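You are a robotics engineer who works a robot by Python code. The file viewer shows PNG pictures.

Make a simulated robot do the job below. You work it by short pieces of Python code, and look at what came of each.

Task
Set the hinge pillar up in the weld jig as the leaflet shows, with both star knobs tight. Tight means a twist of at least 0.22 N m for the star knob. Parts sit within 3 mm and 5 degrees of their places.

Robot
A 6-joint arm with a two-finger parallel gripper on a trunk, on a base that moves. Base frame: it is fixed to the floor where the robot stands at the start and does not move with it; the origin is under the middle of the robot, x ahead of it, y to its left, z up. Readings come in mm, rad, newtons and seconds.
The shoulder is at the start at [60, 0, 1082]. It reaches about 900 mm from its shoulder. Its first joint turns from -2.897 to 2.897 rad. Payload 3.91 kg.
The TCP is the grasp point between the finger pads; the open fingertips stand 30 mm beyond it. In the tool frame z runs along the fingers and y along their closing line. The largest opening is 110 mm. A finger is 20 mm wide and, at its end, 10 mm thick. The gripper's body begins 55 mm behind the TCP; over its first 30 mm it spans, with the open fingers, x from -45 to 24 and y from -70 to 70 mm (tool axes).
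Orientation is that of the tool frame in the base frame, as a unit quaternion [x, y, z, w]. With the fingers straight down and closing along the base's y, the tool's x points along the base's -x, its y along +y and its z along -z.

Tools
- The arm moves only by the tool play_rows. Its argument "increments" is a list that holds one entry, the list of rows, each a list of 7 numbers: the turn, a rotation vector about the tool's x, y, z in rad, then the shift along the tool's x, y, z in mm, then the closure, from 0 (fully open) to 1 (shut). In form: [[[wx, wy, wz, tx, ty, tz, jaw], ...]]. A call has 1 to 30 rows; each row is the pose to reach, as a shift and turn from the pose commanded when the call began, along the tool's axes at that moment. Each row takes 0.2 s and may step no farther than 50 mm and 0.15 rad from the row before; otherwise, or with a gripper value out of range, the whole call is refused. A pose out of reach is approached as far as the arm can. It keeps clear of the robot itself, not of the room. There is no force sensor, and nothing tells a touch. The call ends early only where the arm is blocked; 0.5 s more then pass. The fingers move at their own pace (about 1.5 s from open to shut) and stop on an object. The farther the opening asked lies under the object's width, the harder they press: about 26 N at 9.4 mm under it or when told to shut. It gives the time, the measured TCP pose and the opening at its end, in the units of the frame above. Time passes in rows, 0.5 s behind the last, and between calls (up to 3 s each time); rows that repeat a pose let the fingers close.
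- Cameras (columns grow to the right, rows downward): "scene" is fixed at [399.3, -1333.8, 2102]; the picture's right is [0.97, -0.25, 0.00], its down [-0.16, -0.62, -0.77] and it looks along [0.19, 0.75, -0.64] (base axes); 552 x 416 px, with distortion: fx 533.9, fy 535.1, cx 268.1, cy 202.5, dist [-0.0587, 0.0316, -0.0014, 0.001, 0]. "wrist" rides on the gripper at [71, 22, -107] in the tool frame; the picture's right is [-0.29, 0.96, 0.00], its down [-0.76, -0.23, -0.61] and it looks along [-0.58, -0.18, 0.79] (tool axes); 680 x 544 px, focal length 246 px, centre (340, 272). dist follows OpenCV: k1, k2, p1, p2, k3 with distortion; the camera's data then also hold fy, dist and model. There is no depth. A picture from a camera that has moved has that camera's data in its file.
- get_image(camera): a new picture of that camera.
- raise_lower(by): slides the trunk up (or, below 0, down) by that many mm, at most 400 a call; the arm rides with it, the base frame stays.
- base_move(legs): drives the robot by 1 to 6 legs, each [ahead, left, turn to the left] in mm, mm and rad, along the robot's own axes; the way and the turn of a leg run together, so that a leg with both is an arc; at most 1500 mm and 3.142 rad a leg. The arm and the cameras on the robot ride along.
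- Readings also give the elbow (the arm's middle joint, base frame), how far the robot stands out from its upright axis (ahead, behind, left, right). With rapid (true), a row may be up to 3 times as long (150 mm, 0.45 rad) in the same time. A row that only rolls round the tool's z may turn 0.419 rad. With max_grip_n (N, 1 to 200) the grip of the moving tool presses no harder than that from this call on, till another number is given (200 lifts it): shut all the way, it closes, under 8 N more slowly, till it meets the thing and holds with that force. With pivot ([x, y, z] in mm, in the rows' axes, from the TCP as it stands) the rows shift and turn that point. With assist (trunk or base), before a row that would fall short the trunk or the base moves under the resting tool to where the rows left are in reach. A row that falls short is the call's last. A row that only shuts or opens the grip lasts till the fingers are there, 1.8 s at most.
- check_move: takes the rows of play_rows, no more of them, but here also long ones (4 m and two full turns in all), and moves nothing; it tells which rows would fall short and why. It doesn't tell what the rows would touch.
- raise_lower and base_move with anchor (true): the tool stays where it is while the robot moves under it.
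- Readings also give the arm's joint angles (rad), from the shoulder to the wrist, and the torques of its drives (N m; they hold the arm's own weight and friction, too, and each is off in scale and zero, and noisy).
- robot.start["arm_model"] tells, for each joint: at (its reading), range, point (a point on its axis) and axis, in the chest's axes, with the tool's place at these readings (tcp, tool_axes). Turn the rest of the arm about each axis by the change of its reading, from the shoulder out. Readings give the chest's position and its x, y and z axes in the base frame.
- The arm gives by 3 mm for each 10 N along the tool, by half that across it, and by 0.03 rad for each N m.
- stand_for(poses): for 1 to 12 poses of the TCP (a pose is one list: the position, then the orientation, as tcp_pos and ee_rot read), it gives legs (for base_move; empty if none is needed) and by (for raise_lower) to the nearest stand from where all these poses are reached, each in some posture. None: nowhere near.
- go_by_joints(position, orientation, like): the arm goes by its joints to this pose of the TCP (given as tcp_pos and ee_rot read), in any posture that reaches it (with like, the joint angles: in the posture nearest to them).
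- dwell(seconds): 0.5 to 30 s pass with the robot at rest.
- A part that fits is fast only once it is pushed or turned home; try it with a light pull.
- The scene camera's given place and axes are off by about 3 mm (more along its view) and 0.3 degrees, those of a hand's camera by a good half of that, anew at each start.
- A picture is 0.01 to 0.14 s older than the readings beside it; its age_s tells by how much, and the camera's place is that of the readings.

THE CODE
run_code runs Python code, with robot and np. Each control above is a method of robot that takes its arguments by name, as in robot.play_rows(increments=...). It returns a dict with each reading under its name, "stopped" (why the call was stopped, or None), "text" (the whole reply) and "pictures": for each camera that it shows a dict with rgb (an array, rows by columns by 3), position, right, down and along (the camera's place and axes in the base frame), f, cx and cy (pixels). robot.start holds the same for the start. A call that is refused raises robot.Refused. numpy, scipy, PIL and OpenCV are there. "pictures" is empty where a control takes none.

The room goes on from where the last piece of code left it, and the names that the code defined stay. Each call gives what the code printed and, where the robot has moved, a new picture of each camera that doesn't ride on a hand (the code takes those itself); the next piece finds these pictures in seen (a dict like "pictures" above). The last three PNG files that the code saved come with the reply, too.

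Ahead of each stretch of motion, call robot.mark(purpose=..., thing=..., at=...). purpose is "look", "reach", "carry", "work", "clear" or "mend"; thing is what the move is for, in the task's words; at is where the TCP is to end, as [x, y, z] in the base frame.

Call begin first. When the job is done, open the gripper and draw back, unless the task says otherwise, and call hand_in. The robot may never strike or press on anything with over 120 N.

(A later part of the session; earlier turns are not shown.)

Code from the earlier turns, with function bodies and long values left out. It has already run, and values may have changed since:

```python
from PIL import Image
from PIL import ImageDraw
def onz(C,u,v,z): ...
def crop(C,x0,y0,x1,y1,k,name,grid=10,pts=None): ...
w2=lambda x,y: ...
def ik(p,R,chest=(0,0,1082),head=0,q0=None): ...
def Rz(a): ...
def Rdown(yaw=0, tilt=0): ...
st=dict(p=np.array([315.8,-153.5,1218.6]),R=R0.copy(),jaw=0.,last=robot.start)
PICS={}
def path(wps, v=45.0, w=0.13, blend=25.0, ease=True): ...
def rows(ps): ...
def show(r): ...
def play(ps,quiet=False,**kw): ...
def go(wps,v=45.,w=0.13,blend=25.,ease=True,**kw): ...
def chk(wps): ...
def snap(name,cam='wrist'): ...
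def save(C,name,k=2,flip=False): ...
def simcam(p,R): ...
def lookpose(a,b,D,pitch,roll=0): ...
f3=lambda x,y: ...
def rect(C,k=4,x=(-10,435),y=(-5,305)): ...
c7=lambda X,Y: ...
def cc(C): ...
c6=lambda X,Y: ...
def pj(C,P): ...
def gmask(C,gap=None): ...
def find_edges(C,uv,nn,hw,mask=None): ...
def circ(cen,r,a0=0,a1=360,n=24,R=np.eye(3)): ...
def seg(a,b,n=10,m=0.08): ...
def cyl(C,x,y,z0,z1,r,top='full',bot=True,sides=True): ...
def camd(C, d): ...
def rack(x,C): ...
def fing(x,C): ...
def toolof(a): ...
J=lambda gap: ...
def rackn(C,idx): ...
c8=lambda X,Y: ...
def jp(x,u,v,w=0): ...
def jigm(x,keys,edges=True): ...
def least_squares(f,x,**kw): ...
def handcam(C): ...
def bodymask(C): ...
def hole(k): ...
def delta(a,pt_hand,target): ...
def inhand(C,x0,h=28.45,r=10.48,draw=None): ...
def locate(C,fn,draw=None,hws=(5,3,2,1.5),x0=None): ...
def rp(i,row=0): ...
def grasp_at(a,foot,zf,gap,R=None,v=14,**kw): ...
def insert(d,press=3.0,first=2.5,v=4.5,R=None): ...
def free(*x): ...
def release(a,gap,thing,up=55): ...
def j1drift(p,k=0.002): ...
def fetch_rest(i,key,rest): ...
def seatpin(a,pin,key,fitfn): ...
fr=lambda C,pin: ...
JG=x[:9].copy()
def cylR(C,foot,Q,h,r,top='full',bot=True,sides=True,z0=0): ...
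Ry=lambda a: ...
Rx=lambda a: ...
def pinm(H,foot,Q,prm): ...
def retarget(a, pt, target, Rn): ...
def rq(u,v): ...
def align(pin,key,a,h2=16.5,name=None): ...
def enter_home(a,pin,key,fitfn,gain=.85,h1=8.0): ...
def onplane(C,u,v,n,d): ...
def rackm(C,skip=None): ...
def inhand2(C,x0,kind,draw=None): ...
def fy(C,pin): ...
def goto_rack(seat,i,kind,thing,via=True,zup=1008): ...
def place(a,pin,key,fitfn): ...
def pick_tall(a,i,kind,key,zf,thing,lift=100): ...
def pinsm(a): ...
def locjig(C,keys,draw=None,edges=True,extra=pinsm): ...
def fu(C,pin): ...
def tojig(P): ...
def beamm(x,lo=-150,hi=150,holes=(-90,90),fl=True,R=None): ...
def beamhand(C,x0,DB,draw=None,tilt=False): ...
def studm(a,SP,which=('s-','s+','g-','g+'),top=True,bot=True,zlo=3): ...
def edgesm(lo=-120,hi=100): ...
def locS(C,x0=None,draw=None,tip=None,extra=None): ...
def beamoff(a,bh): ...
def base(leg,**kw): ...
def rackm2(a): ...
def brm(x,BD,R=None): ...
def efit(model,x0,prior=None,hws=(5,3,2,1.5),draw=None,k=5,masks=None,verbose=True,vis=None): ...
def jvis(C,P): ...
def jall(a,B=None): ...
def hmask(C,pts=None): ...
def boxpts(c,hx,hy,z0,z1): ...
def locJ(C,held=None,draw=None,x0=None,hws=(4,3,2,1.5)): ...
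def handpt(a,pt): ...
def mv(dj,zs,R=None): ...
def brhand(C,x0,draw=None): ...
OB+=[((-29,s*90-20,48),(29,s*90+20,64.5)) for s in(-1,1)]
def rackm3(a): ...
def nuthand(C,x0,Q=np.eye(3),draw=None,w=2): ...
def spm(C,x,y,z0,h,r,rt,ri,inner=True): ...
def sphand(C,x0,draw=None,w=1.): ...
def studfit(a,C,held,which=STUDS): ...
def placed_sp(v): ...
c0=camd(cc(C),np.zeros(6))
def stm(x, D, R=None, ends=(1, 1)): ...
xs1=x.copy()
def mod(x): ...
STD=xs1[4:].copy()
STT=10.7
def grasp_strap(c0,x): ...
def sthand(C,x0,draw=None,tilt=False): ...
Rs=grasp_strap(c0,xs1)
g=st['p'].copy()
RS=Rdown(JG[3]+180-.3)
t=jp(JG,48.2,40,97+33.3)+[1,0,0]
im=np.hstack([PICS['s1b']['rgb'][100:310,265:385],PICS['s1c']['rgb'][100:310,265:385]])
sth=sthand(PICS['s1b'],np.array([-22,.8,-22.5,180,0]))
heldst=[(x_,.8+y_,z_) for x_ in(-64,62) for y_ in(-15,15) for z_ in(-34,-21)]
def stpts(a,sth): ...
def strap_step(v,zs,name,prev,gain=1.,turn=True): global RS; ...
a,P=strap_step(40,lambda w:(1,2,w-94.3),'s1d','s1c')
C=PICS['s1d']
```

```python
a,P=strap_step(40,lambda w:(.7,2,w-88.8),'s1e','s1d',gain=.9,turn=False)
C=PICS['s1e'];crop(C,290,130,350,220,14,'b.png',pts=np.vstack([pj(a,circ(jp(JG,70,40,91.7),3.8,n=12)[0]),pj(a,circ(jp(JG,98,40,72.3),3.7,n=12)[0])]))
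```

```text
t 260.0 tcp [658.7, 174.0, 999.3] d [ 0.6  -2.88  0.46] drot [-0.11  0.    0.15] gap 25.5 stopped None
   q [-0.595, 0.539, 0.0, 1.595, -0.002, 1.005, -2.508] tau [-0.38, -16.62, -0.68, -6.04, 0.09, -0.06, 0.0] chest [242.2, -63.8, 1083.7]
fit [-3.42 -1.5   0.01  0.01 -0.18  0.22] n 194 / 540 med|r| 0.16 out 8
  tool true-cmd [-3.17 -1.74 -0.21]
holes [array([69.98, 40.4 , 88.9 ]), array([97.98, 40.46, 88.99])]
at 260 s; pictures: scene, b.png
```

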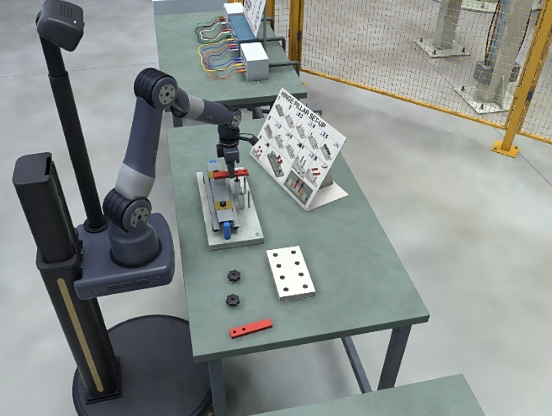

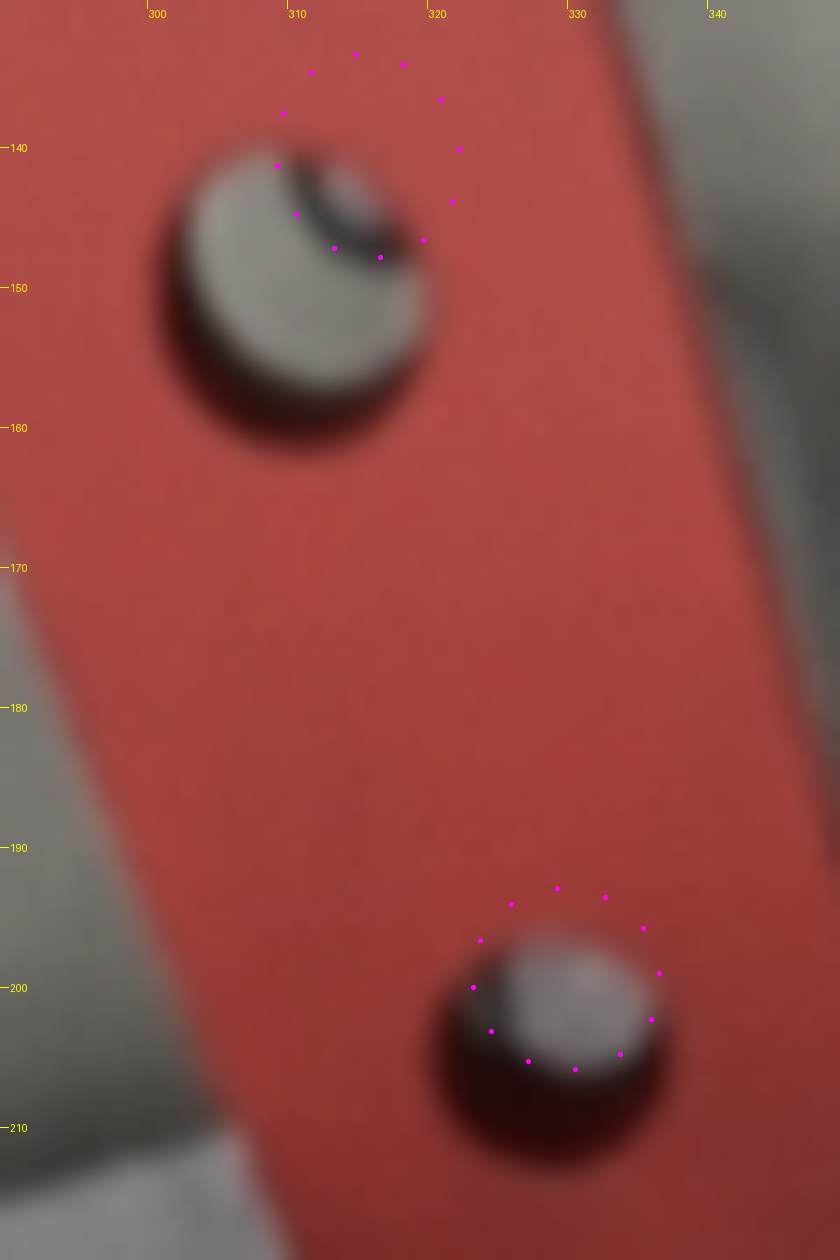

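```python
mv([0,-.6],(2,6,11,15,18.8))
C=snap('s1f');a=locJ(C,heldst,x0=PICS['s1e']['x']);print(stpts(a,sth));crop(C,290,130,350,230,12,'b.png',pts=np.vstack([pj(a,circ(jp(JG,70,40,91.7),3.8,n=12)[0]),pj(a,circ(jp(JG,98,40,72.3),3.7,n=12)[0])]))
```

```text
t 261.5 tcp [659.7, 172.8, 979.2] d [ 1.63 -3.48 -0.84] drot [0.   0.   0.26] gap 25.5 stopped None
   q [-0.59, 0.572, 0.0, 1.616, 0.0, 0.951, -2.517] tau [0.39, -15.56, -0.7, -5.86, -0.3, -0.11, 0.09] chest [242.2, -63.6, 1083.7]
fit [-3.2  -2.37 -0.85  0.12 -0.18  0.32] n 161 / 540 med|r| 0.20 out 5
  tool true-cmd [-3.   -2.55 -1.03]
[array([70.19, 39.1 , 69.28]), array([98.19, 39.21, 69.37])]
at 261 s; pictures: scene, b.png
```

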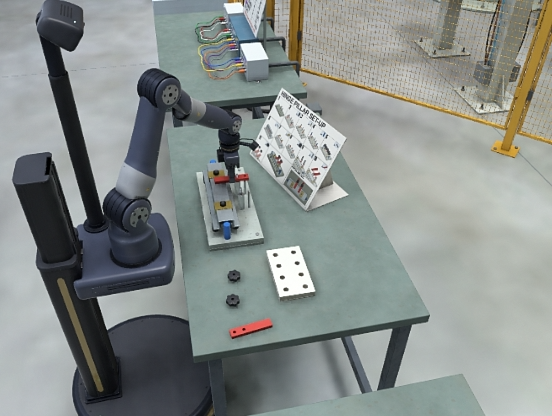

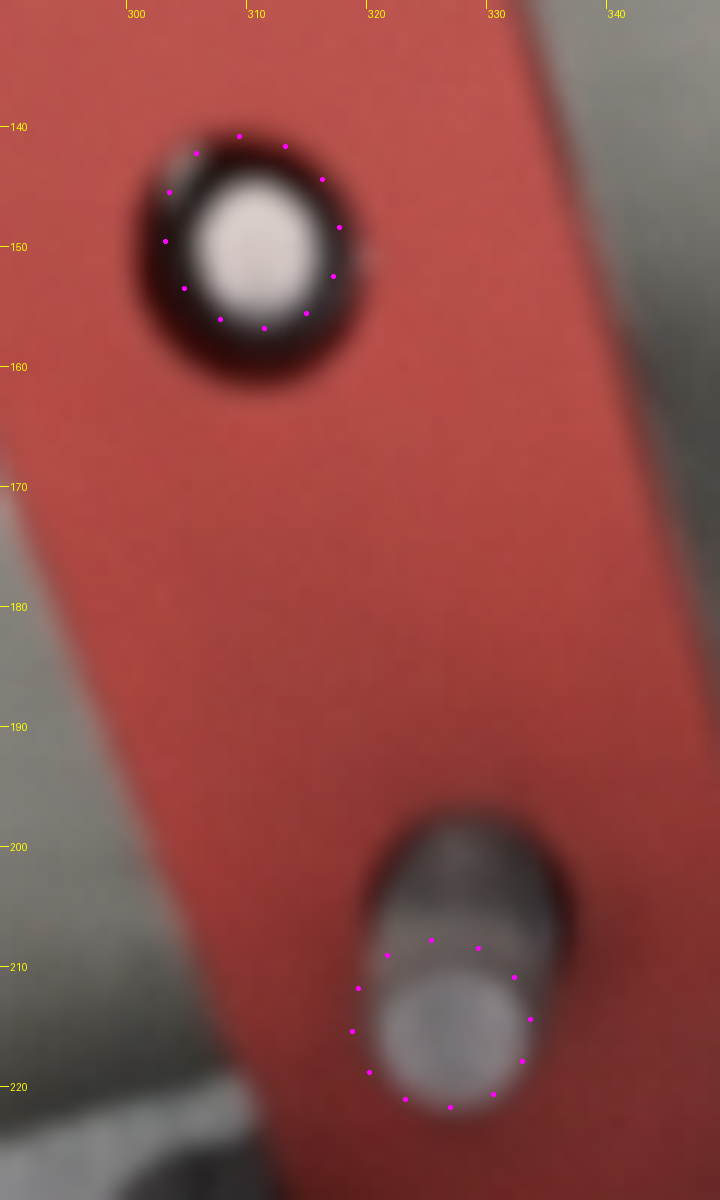

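```python
mv([0,.3],(3,5.5,7))
C=snap('s1g');a=locJ(C,heldst,x0=PICS['s1f']['x']+[0,0,1.5,0,0,0]);print(stpts(a,sth));save(C,'w.png')
```

```text
t 262.2 tcp [659.1, 172.3, 976.0] d [ 1.01 -4.28  2.96] drot [ 0.11 -0.23  0.26] gap 25.5 stopped None
   q [-0.592, 0.581, 0.0, 1.621, -0.002, 0.935, -2.513] tau [0.54, -13.45, -0.66, -4.53, -0.29, -0.51, 0.05] chest [241.7, -63.9, 1083.9]
fit [-3.4  -2.76  1.97  0.14 -0.26  0.24] n 149 / 540 med|r| 0.18 out 7
  tool true-cmd [-3.01 -2.78  1.71]
[array([70.23, 39.15, 65.05]), array([98.23, 39.22, 65.17])]
at 262 s; pictures: scene, w.png
```

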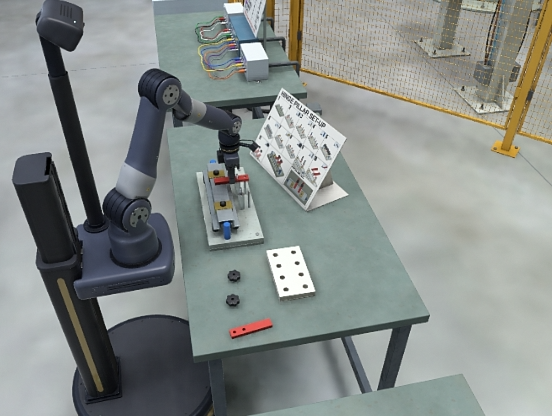

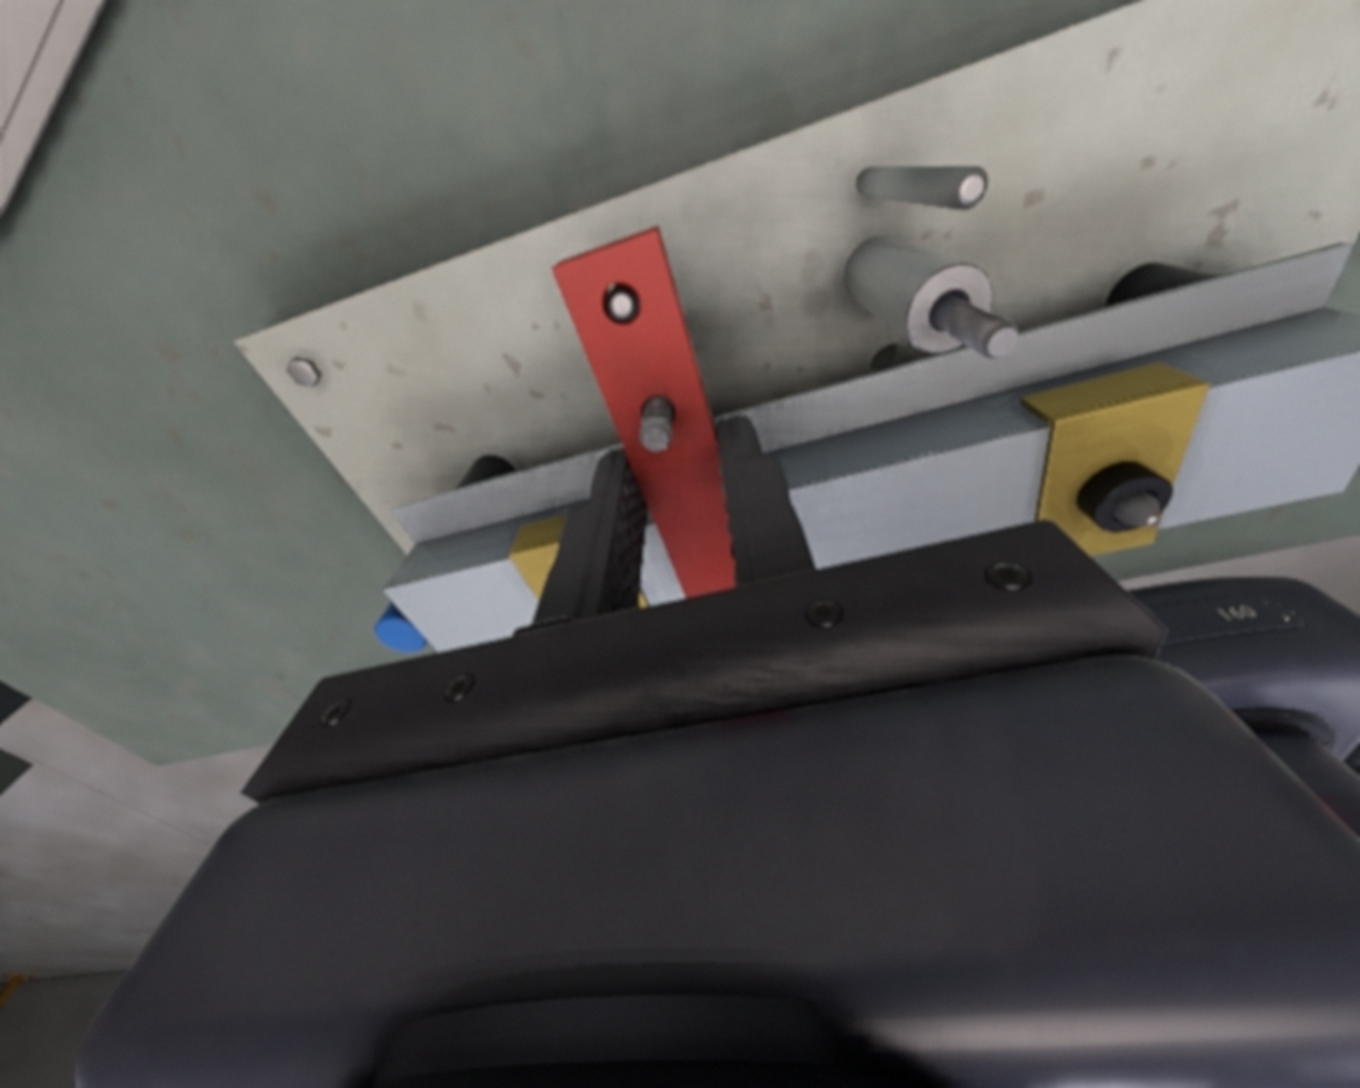

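```python
seat=st['p']+[0,0,2.7]
robot.mark(purpose='clear',thing='red strap',at=[float(seat[0]),float(seat[1]),1025.])
play([(seat,st['R'],1.),(seat,st['R'],J(38))])
tgt=np.array([592.5,-404.5,920.])
robot.mark(purpose='reach',thing='second red strap',at=[592.5,-404.5,880.])
go([(seat+[0,0,52],RS,J(40),25),((630,0,1035),Rdown(125),J(44)),((600,-250,1000),Rdown(50),J(44)),(tgt+[0,10,30],Rdown(6),J(44)),(tgt,Rdown(6),J(44),20)],w=0.14)
C=snap('s2a');save(C,'a.png')
```

```text
t 263.0 tcp [658.8, 172.2, 975.8] d [ 0.71 -4.38  0.06] drot [-0.35 -0.22  0.03] gap 37.6 stopped None
   q [-0.595, 0.581, 0.0, 1.621, -0.007, 0.939, -2.506] tau [0.51, -15.68, -0.63, -4.78, -0.06, 0.01, -0.01] chest [242.1, -63.7, 1083.7]
t 268.9 tcp [596.9, -408.9, 923.0] d [ 4.4 -4.4  3. ] drot [ 0.01 -0.11  0.19] gap 43.8 stopped None
   q [0.855, 0.733, 0.0, 1.564, 0.003, 0.843, -0.972] tau [-0.3, -17.81, -0.61, -4.15, -0.09, -0.13, 0.05] chest [241.1, -64.9, 1081.1]
at 269 s; pictures: scene, a.png
```

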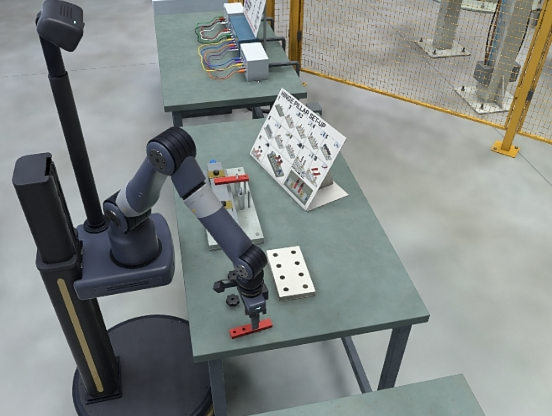

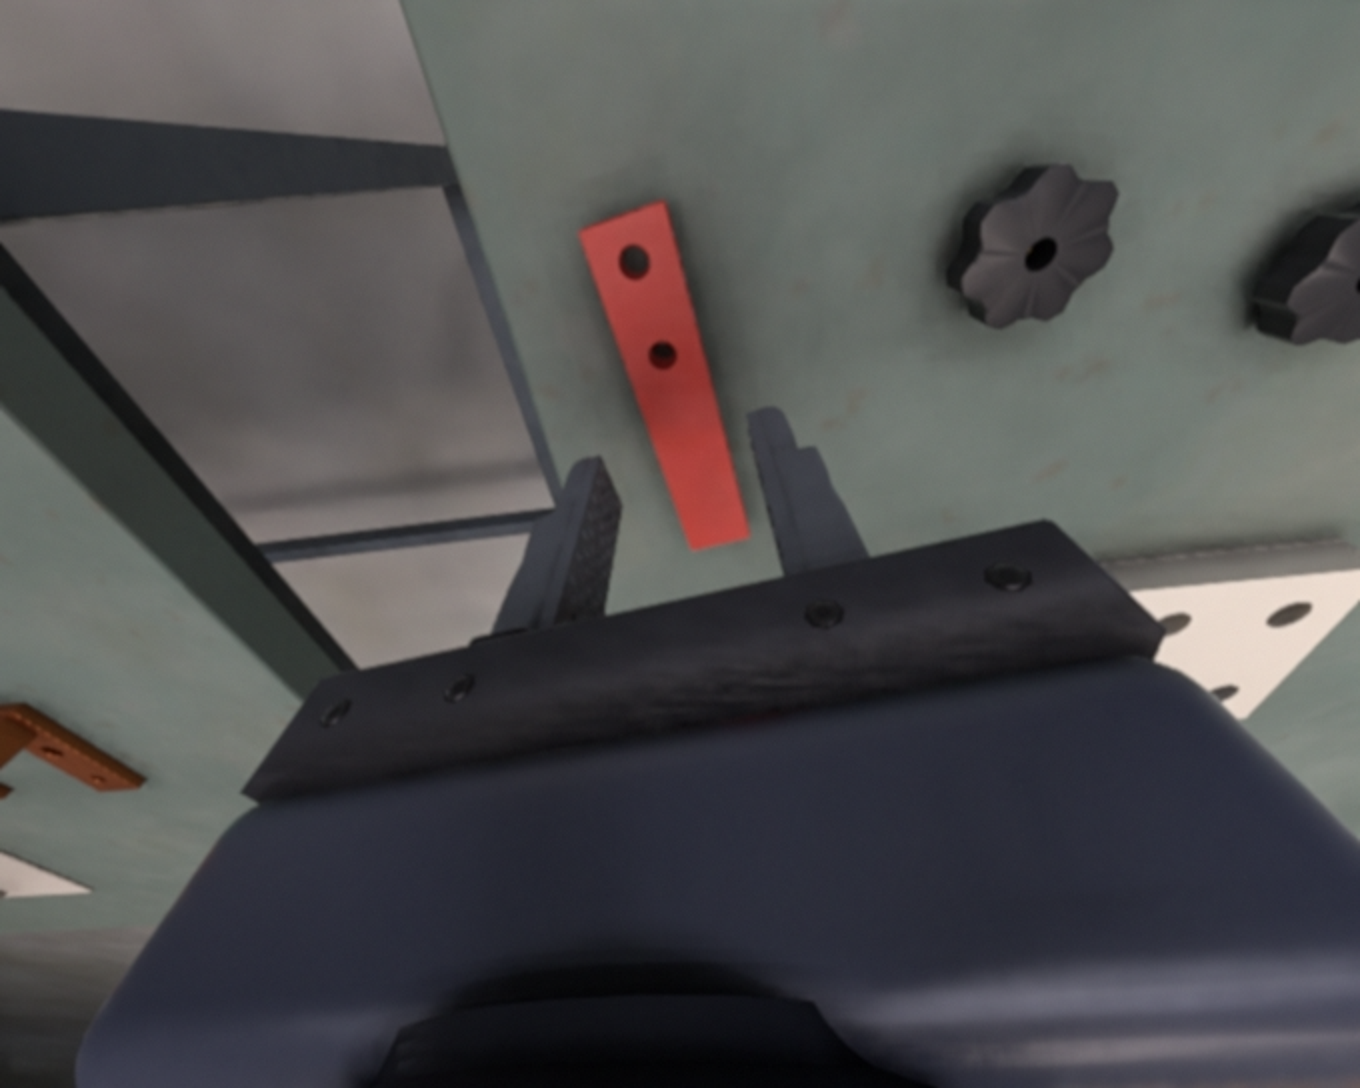

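```python
C=PICS['s2a'];c0=camd(cc(C),np.zeros(6))
p1=onz(c0,*w2(662,355),861.5);p2=onz(c0,*w2(634,262),861.5);print(p1,p2,np.linalg.norm(p1-p2))
x0=np.r_[p1,np.degrees(np.arctan2(*(p2-p1)[1::-1]))%360]
x=efit(lambda x:[(c0,stm(x,STD))],x0,draw='f.png')
xs2=x
```

```text
[ 566.17 -405.22  861.5 ] [ 538.59 -407.67  861.5 ] 27.683279767979492
fit [ 566.82 -405.35  859.    185.35] n 104 / 104 med|r| 0.13 out 0
at 269 s; pictures: f.png
```

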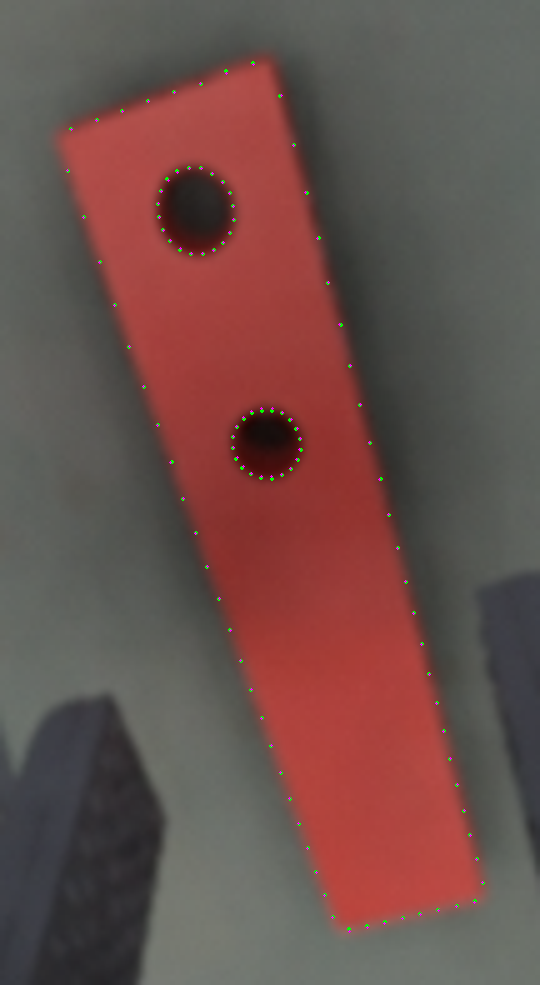

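```python
x=xs2.copy();x[2]+=.7
R2=grasp_strap(c0,x)
C=snap('s2b');sth=sthand(C,np.array([-22,.8,-22.5,180,0]),draw='f.png');print(heldst)
```

```text
t 271.3 tcp [592.9, -409.0, 881.8] d [ 3.99 -4.86 -0.4 ] drot [0.11 0.12 0.04] gap 25.9 stopped None
   q [0.86, 0.812, 0.0, 1.581, 0.002, 0.75, -0.963] tau [-0.15, -18.67, -0.62, -4.13, 0.01, 0.1, -0.02] chest [241.2, -65.0, 1081.1]
fit [-21.2    0.8  -21.29 180.26   0.02] n 72 / 104 med|r| 0.15 out 0
[(-64, -14.2, -34), (-64, -14.2, -21), (-64, 15.8, -34), (-64, 15.8, -21), (62, -14.2, -34), (62, -14.2, -21), (62, 15.8, -34), (62, 15.8, -21)]
at 271 s; pictures: scene, f.png
```

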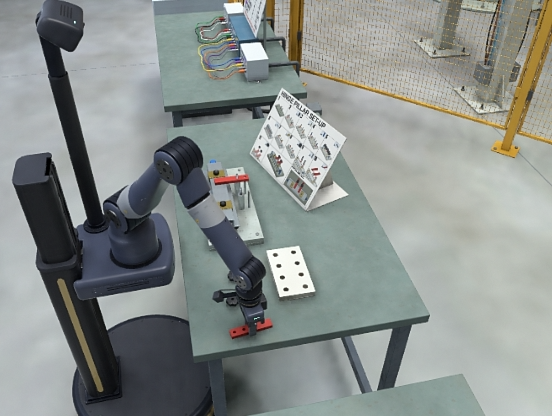

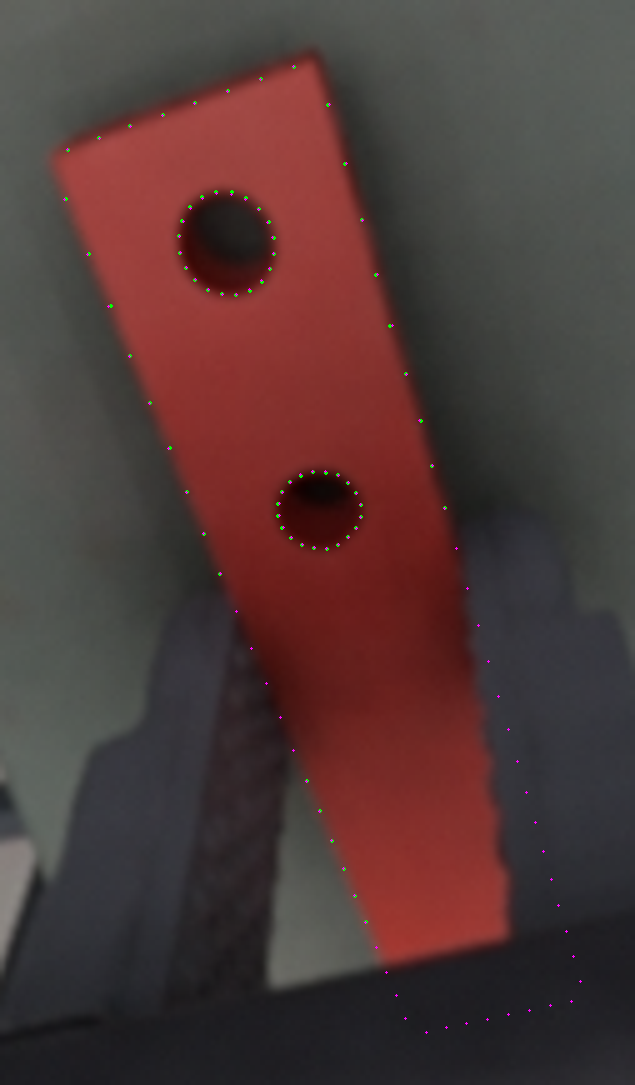

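```python
OB.append(((-13,26.5,64.5),(110.5,53.5,75.5)))
RS=Rdown(JG[3]+180)
p0=st['p'].copy()
tgt=jp(JG,48.8,-40,130.3)+[1.5,3,0]
robot.mark(purpose='carry',thing='second red strap',at=[float(v) for v in jp(JG,48.8,-40,97)])
go([(p0+[0,0,50],R2,1.,25),((600,-260,1000),Rdown(55),1.),((630,-60,1035),Rdown(125),1.),(tgt+[0,0,22],RS,1.),(tgt,RS,1.,15)],w=0.14)
C=snap('s2c');a=locJ(C,heldst,draw='f.png',x0=[-3,-2.3,-.5,.1,-.2,.2]);print(stpts(a,sth));studfit(a,C,heldst);save(C,'a.png')
```

```text
t 277.6 tcp [655.6, 93.5, 1007.7] d [ 1.64 -3.54  0.  ] drot [-0.35 -0.22 -0.16] gap 25.9 stopped None
   q [-0.433, 0.431, 0.0, 1.733, -0.009, 0.976, -2.663] tau [0.35, -14.04, -0.64, -5.95, -0.04, 0.03, 0.04] chest [241.5, -63.6, 1081.6]
fit [-4.08 -0.81 -0.04 -0.26 -0.44  0.01] n 198 / 540 med|r| 0.17 out 2
  tool true-cmd [-3.26 -1.3  -0.69]
[array([ 68.42, -39.32,  97.79]), array([ 96.42, -39.19,  98.01])]
fit [-0.12 -0.22] n 32 / 160 med|r| 0.13 out 0
at 278 s; pictures: scene, f.png, a.png
```

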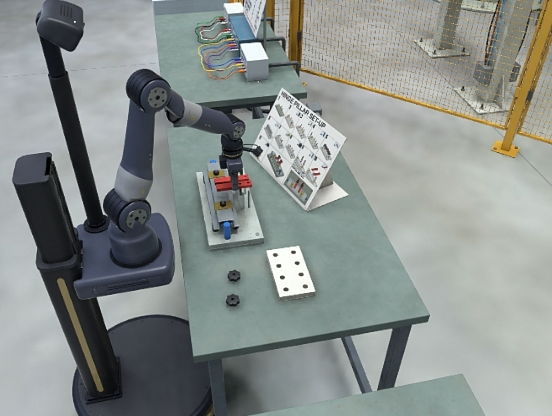

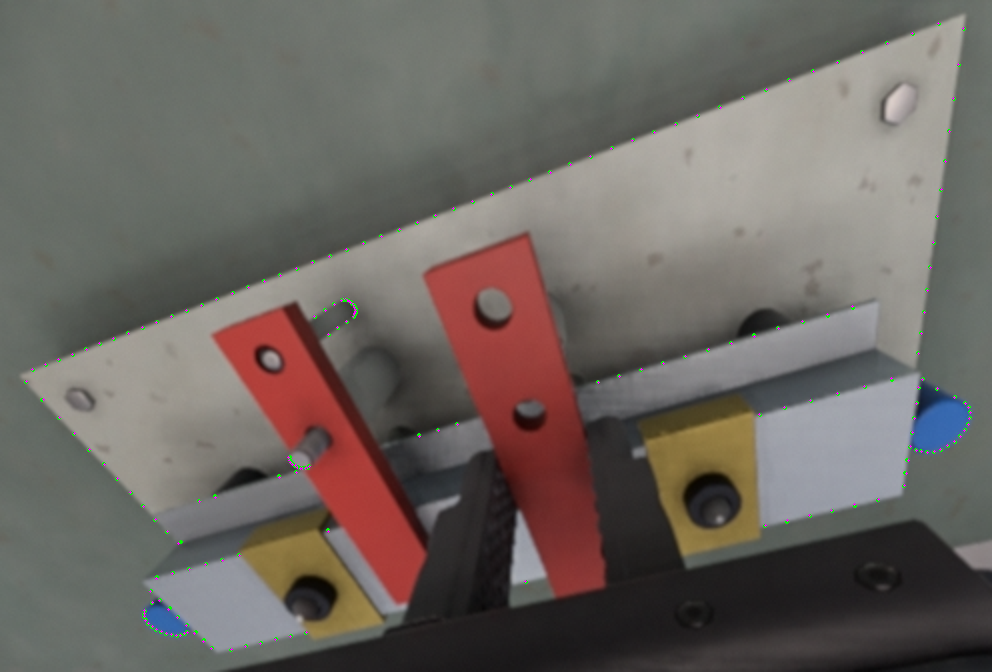

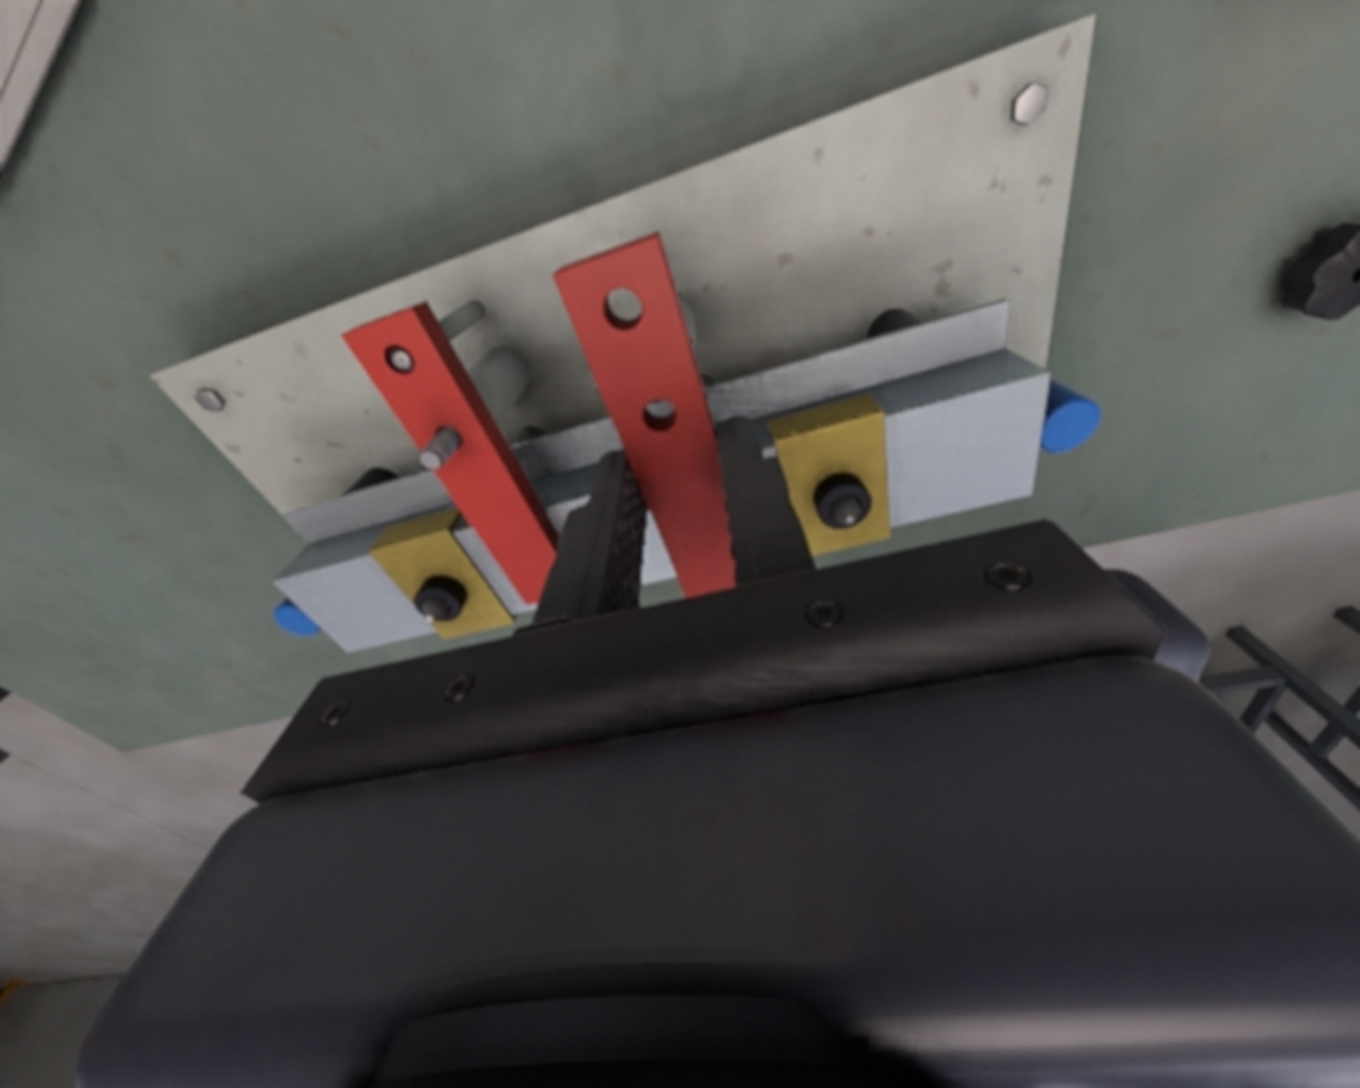

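```python
a,P=strap_step(-40.2,lambda w:(1,2,w-94.3),'s2d','s2c')
C=PICS['s2d']
H=handcam(C);s_=sthand(C,sth)
pts=np.vstack([pj(a,[jp(JG,70+3.73*np.cos(t),-40.08+3.73*np.sin(t),91.7) for t in np.linspace(0,6.28,16)])])
crop(C,300,180,360,235,14,'a.png',pts=pts)
```

```text
t 278.5 tcp [655.5, 94.4, 1004.3] d [-0.   -1.79  0.09] drot [-0.35 -0.22  0.11] gap 25.9 stopped None
   q [-0.431, 0.438, 0.0, 1.733, -0.009, 0.967, -2.665] tau [0.07, -13.96, -0.68, -5.61, -0.04, -0.08, 0.02] chest [241.6, -63.6, 1081.6]
fit [-4.48 -0.28  0.36 -0.24 -0.47  0.26] n 196 / 540 med|r| 0.17 out 2
  tool true-cmd [-3.7  -1.04 -0.32]
holes [array([ 69.56, -39.85,  94.69]), array([ 97.56, -39.72,  94.92])]
fit [-21.25   0.97 -21.25 180.45  -0.  ] n 64 / 104 med|r| 0.25 out 2
at 279 s; pictures: scene, a.png
```

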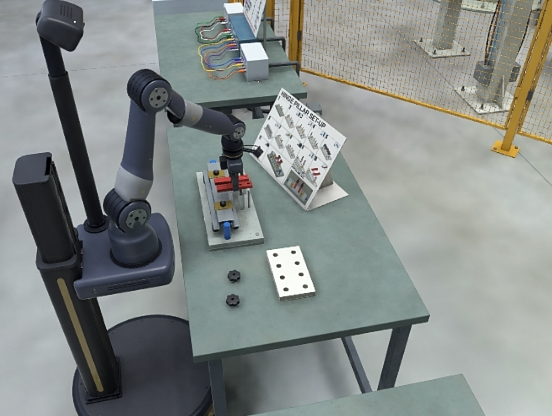

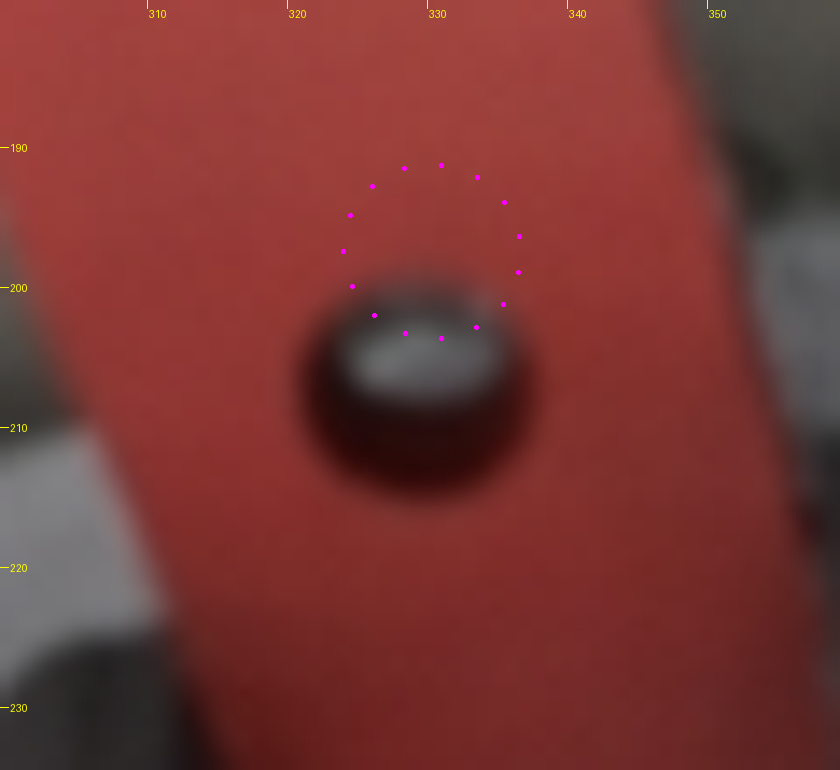

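```python
a,P=strap_step(-40.3,lambda w:(.7,2,w-88.8),'s2e','s2d',gain=.9,turn=False)
C=PICS['s2e'];s_=sthand(C,sth,tilt=True)
pts=np.vstack([pj(a,[jp(JG,70+3.73*np.cos(t),-40.08+3.73*np.sin(t),91.7) for t in np.linspace(0,6.28,16)])])
crop(C,280,130,380,235,9,'a.png',pts=pts)
```

```text
t 279.4 tcp [656.2, 92.5, 997.8] d [ 0.32 -3.27 -0.52] drot [-0.35 -0.22  0.11] gap 25.9 stopped None
   q [-0.428, 0.449, 0.0, 1.742, -0.009, 0.949, -2.669] tau [0.5, -14.36, -0.65, -5.52, 0.03, -0.13, -0.01] chest [241.7, -63.6, 1081.6]
fit [-4.91 -0.81  0.46 -0.26 -0.41  0.27] n 192 / 540 med|r| 0.21 out 8
  tool true-cmd [-4.26 -1.63 -0.15]
holes [array([ 69.39, -40.88,  88.94]), array([ 97.39, -40.75,  89.15])]
fit [-20.98   0.75 -22.21 180.53   0.36] n 66 / 104 med|r| 0.29 out 6
at 279 s; pictures: scene, a.png
```

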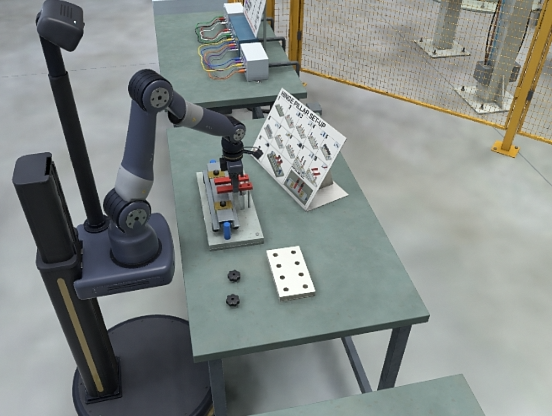

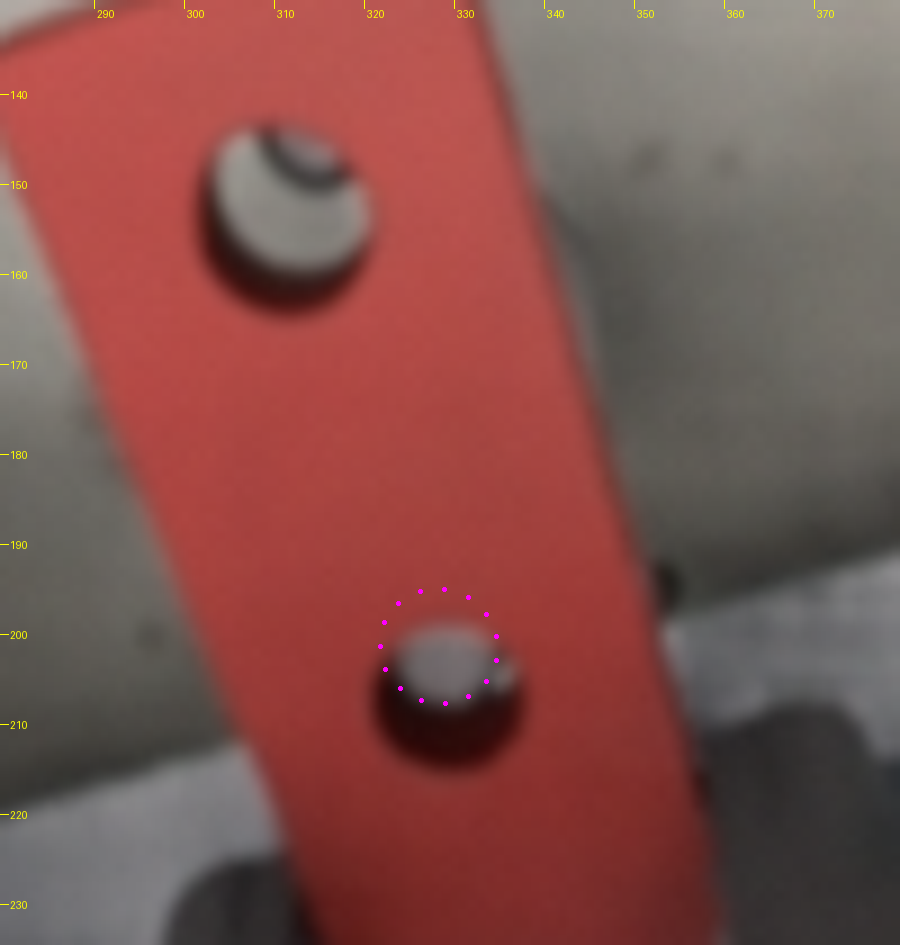

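```python
mv([.4,.45],(2,8,14,17.5,18.9))
C=snap('s2f');a=locJ(C,heldst,x0=PICS['s2e']['x']);print(stpts(a,sth));s_=sthand(C,sth,tilt=True)
crop(C,270,110,390,250,7,'a.png')
```

```text
t 280.8 tcp [656.8, 93.4, 979.2] d [ 0.5  -2.8  -0.22] drot [-0.35 -0.11  0.11] gap 25.9 stopped None
   q [-0.428, 0.489, 0.0, 1.756, -0.009, 0.895, -2.669] tau [0.56, -14.34, -0.63, -5.82, -0.13, -0.37, 0.01] chest [241.5, -63.6, 1081.6]
fit [-4.23 -0.73  0.06 -0.3  -0.34  0.28] n 179 / 540 med|r| 0.20 out 4
  tool true-cmd [-3.72 -1.62 -0.48]
[array([ 70.29, -40.42,  69.69]), array([ 98.29, -40.28,  69.86])]
fit [-21.28   0.68 -22.48 179.45  -3.55] n 61 / 104 med|r| 0.28 out 1
at 281 s; pictures: scene, a.png
```

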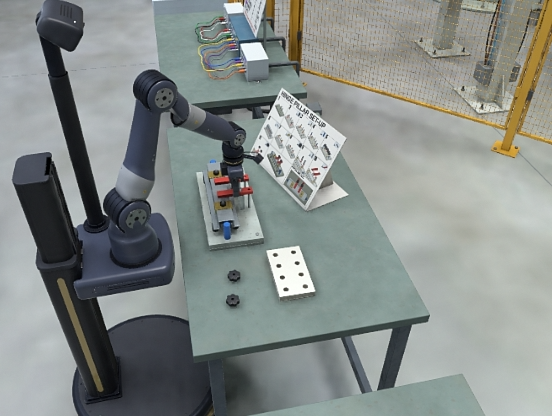

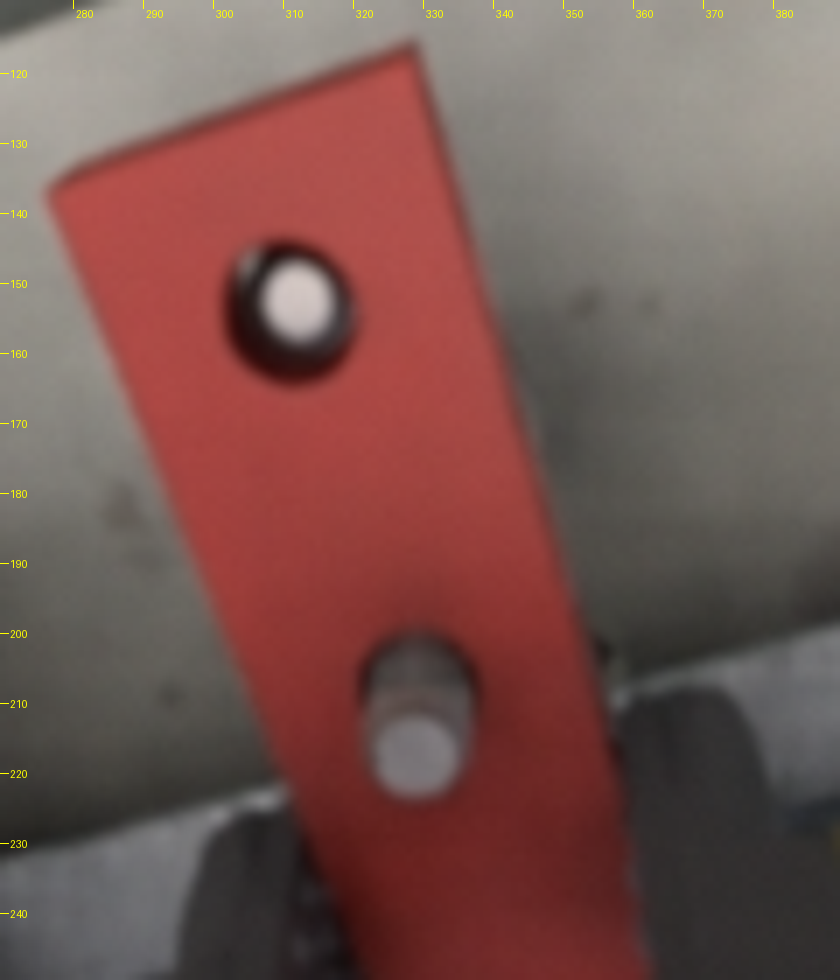

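```python
robot.mark(purpose='work',thing='second red strap',at=[float(v) for v in st['p']-[0,0,5]])
mv([0,0],(2.5,5,7))
C=snap('s2g');a=locJ(C,heldst,x0=PICS['s2f']['x']);print(stpts(a,sth));s_=sthand(C,sth)
save(C,'a.png')
```

```text
t 281.7 tcp [656.9, 93.5, 975.4] d [ 0.6  -2.7   2.98] drot [-0.35 -0.22  0.11] gap 25.9 stopped None
   q [-0.426, 0.499, 0.0, 1.758, -0.007, 0.883, -2.67] tau [1.56, -12.84, -0.66, -4.99, -0.38, -0.85, 0.0] chest [241.4, -62.2, 1082.5]
fit [-4.04 -0.4   2.63 -0.31 -0.27  0.25] n 176 / 540 med|r| 0.17 out 7
  tool true-cmd [-3.65 -1.29  2.16]
[array([ 70.31, -40.1 ,  65.31]), array([ 98.31, -39.98,  65.44])]
fit [-21.23   0.88 -21.75 180.3   -0.  ] n 66 / 104 med|r| 0.33 out 10
at 282 s; pictures: scene, a.png
```

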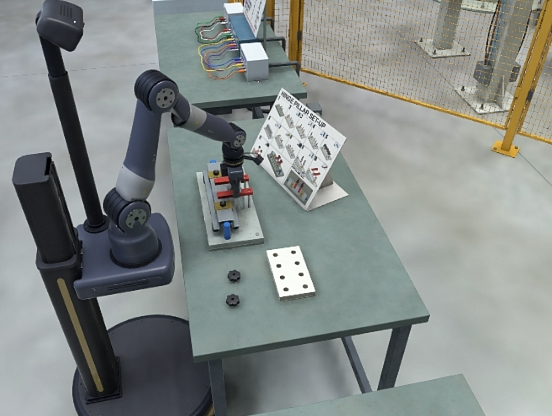

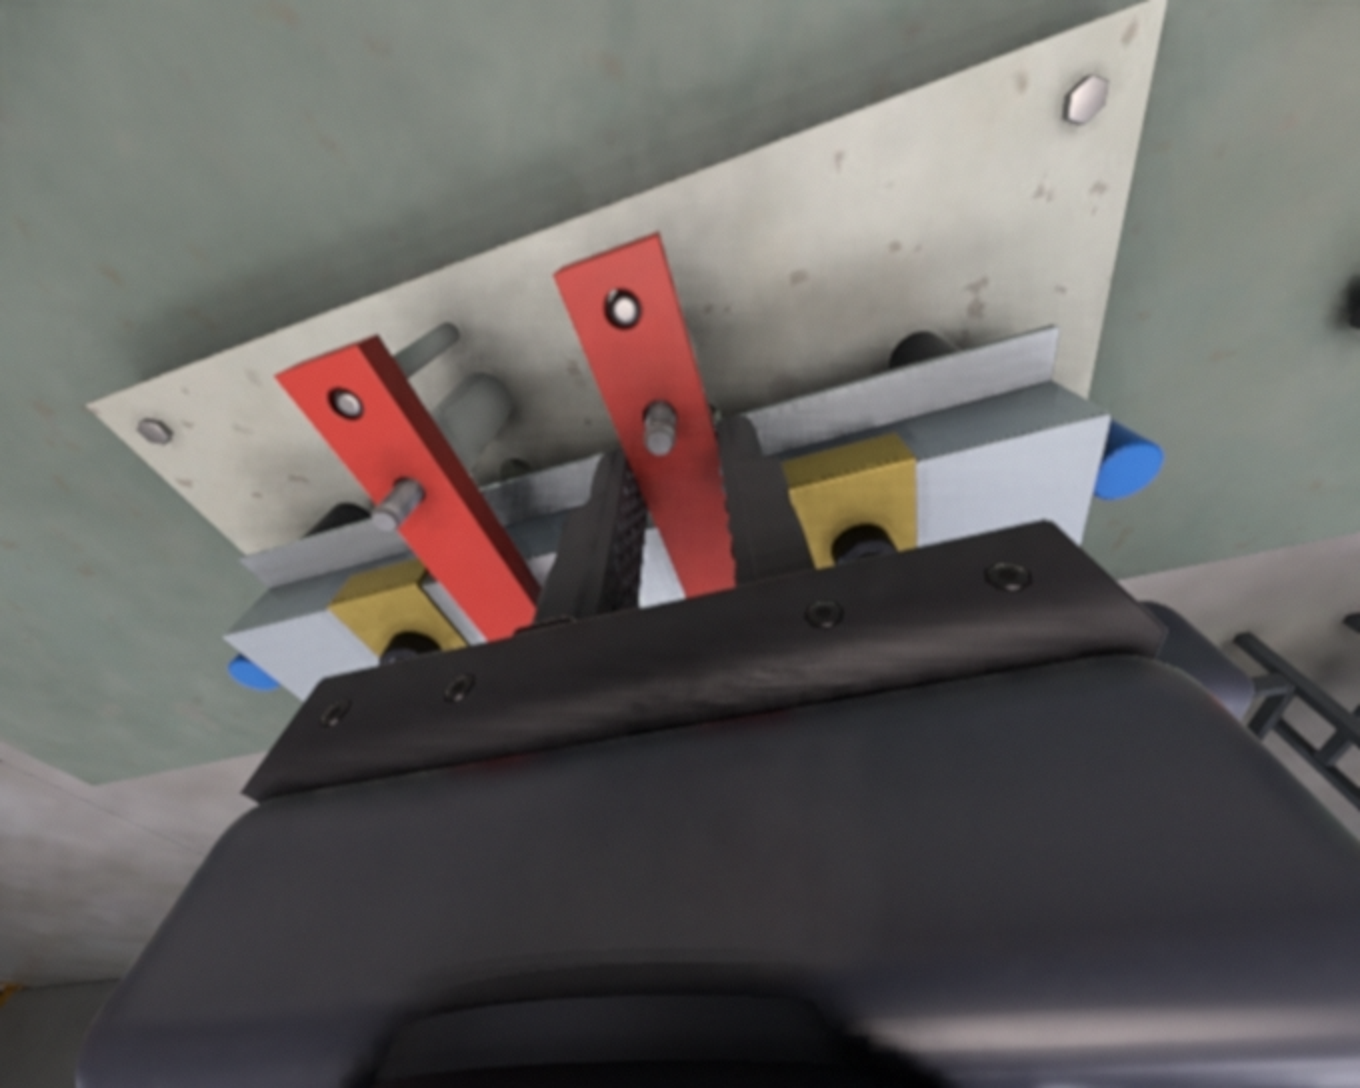

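```python
KA=np.array([586,-201,862.]);KB=np.array([562,-297,862.])
cands=[]
for n,C in PICS.items():
    if C['rgb'].shape[1]!=680: continue
    for kn,K in (('A',KA),('B',KB)):
        d=(K-C['position'])@C['along']
        if d<20: continue
        uv=pj(C,K)[0]
        if 25<uv[0]<655 and 25<uv[1]<500:
            m=gmask(C)
            if not m[int(uv[1]),int(uv[0])]: cands.append((np.linalg.norm(K-C['position']),n,kn,uv))
cands.sort(key=lambda t:t[0])
for c_ in cands[:24]:print(round(c_[0]),c_[1:])
o=Image.new('RGB',(4*400,3*400))
for i,(d,n,kn,uv) in enumerate(cands[:12]):
    h=int(246*45/d*1.3)
    im=Image.fromarray(np.clip((PICS[n]['rgb']/255.)**.6*255,0,255).astype(np.uint8)).crop((int(uv[0])-h,int(uv[1])-h,int(uv[0])+h,int(uv[1])+h)).resize((400,400),Image.BICUBIC)
    ImageDraw.Draw(im).text((5,5),n+kn,fill=(255,255,0));o.paste(im,((i%4)*400,(i//4)*400))
o.save('a.png')
```

```text
153 ('n1b', 'B', array([172.03, 123.54]))
167 ('s2b', 'B', array([558.97, 143.25]))
178 ('n1a', 'B', array([202.5 , 110.83]))
185 ('n1b', 'A', array([244.38, 287.09]))
198 ('s2a', 'B', array([517.18, 122.92]))
205 ('n1a', 'A', array([257.43, 259.8 ]))
259 ('s_m-2', 'A', array([162.45, 255.1 ]))
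264 ('e_m-2', 'A', array([163.77, 247.96]))
270 ('k_m-2', 'A', array([172.22, 243.91]))
271 ('m5', 'A', array([ 47.18, 244.48]))
274 ('m4', 'A', array([ 49.82, 239.85]))
274 ('r1', 'A', array([208.23,  27.46]))
276 ('m3', 'A', array([ 57.63, 234.73]))
278 ('j_m-2', 'A', array([177.58, 236.66]))
281 ('m2', 'A', array([ 69.97, 227.67]))
281 ('s_r-', 'A', array([ 78.68, 233.94]))
290 ('j_r-', 'A', array([ 86.1 , 228.02]))
291 ('m1', 'A', array([ 92.44, 230.84]))
294 ('s_f-', 'A', array([137.35, 304.84]))
298 ('e_f-', 'A', array([143.37, 298.74]))
302 ('k_f-', 'A', array([146.76, 293.36]))
308 ('j_f-', 'A', array([156.82, 285.  ]))
321 ('r1', 'B', array([88.33, 55.02]))
322 ('s_m-1', 'A', array([ 70.97, 282.27]))
at 282 s; pictures: a.png
```

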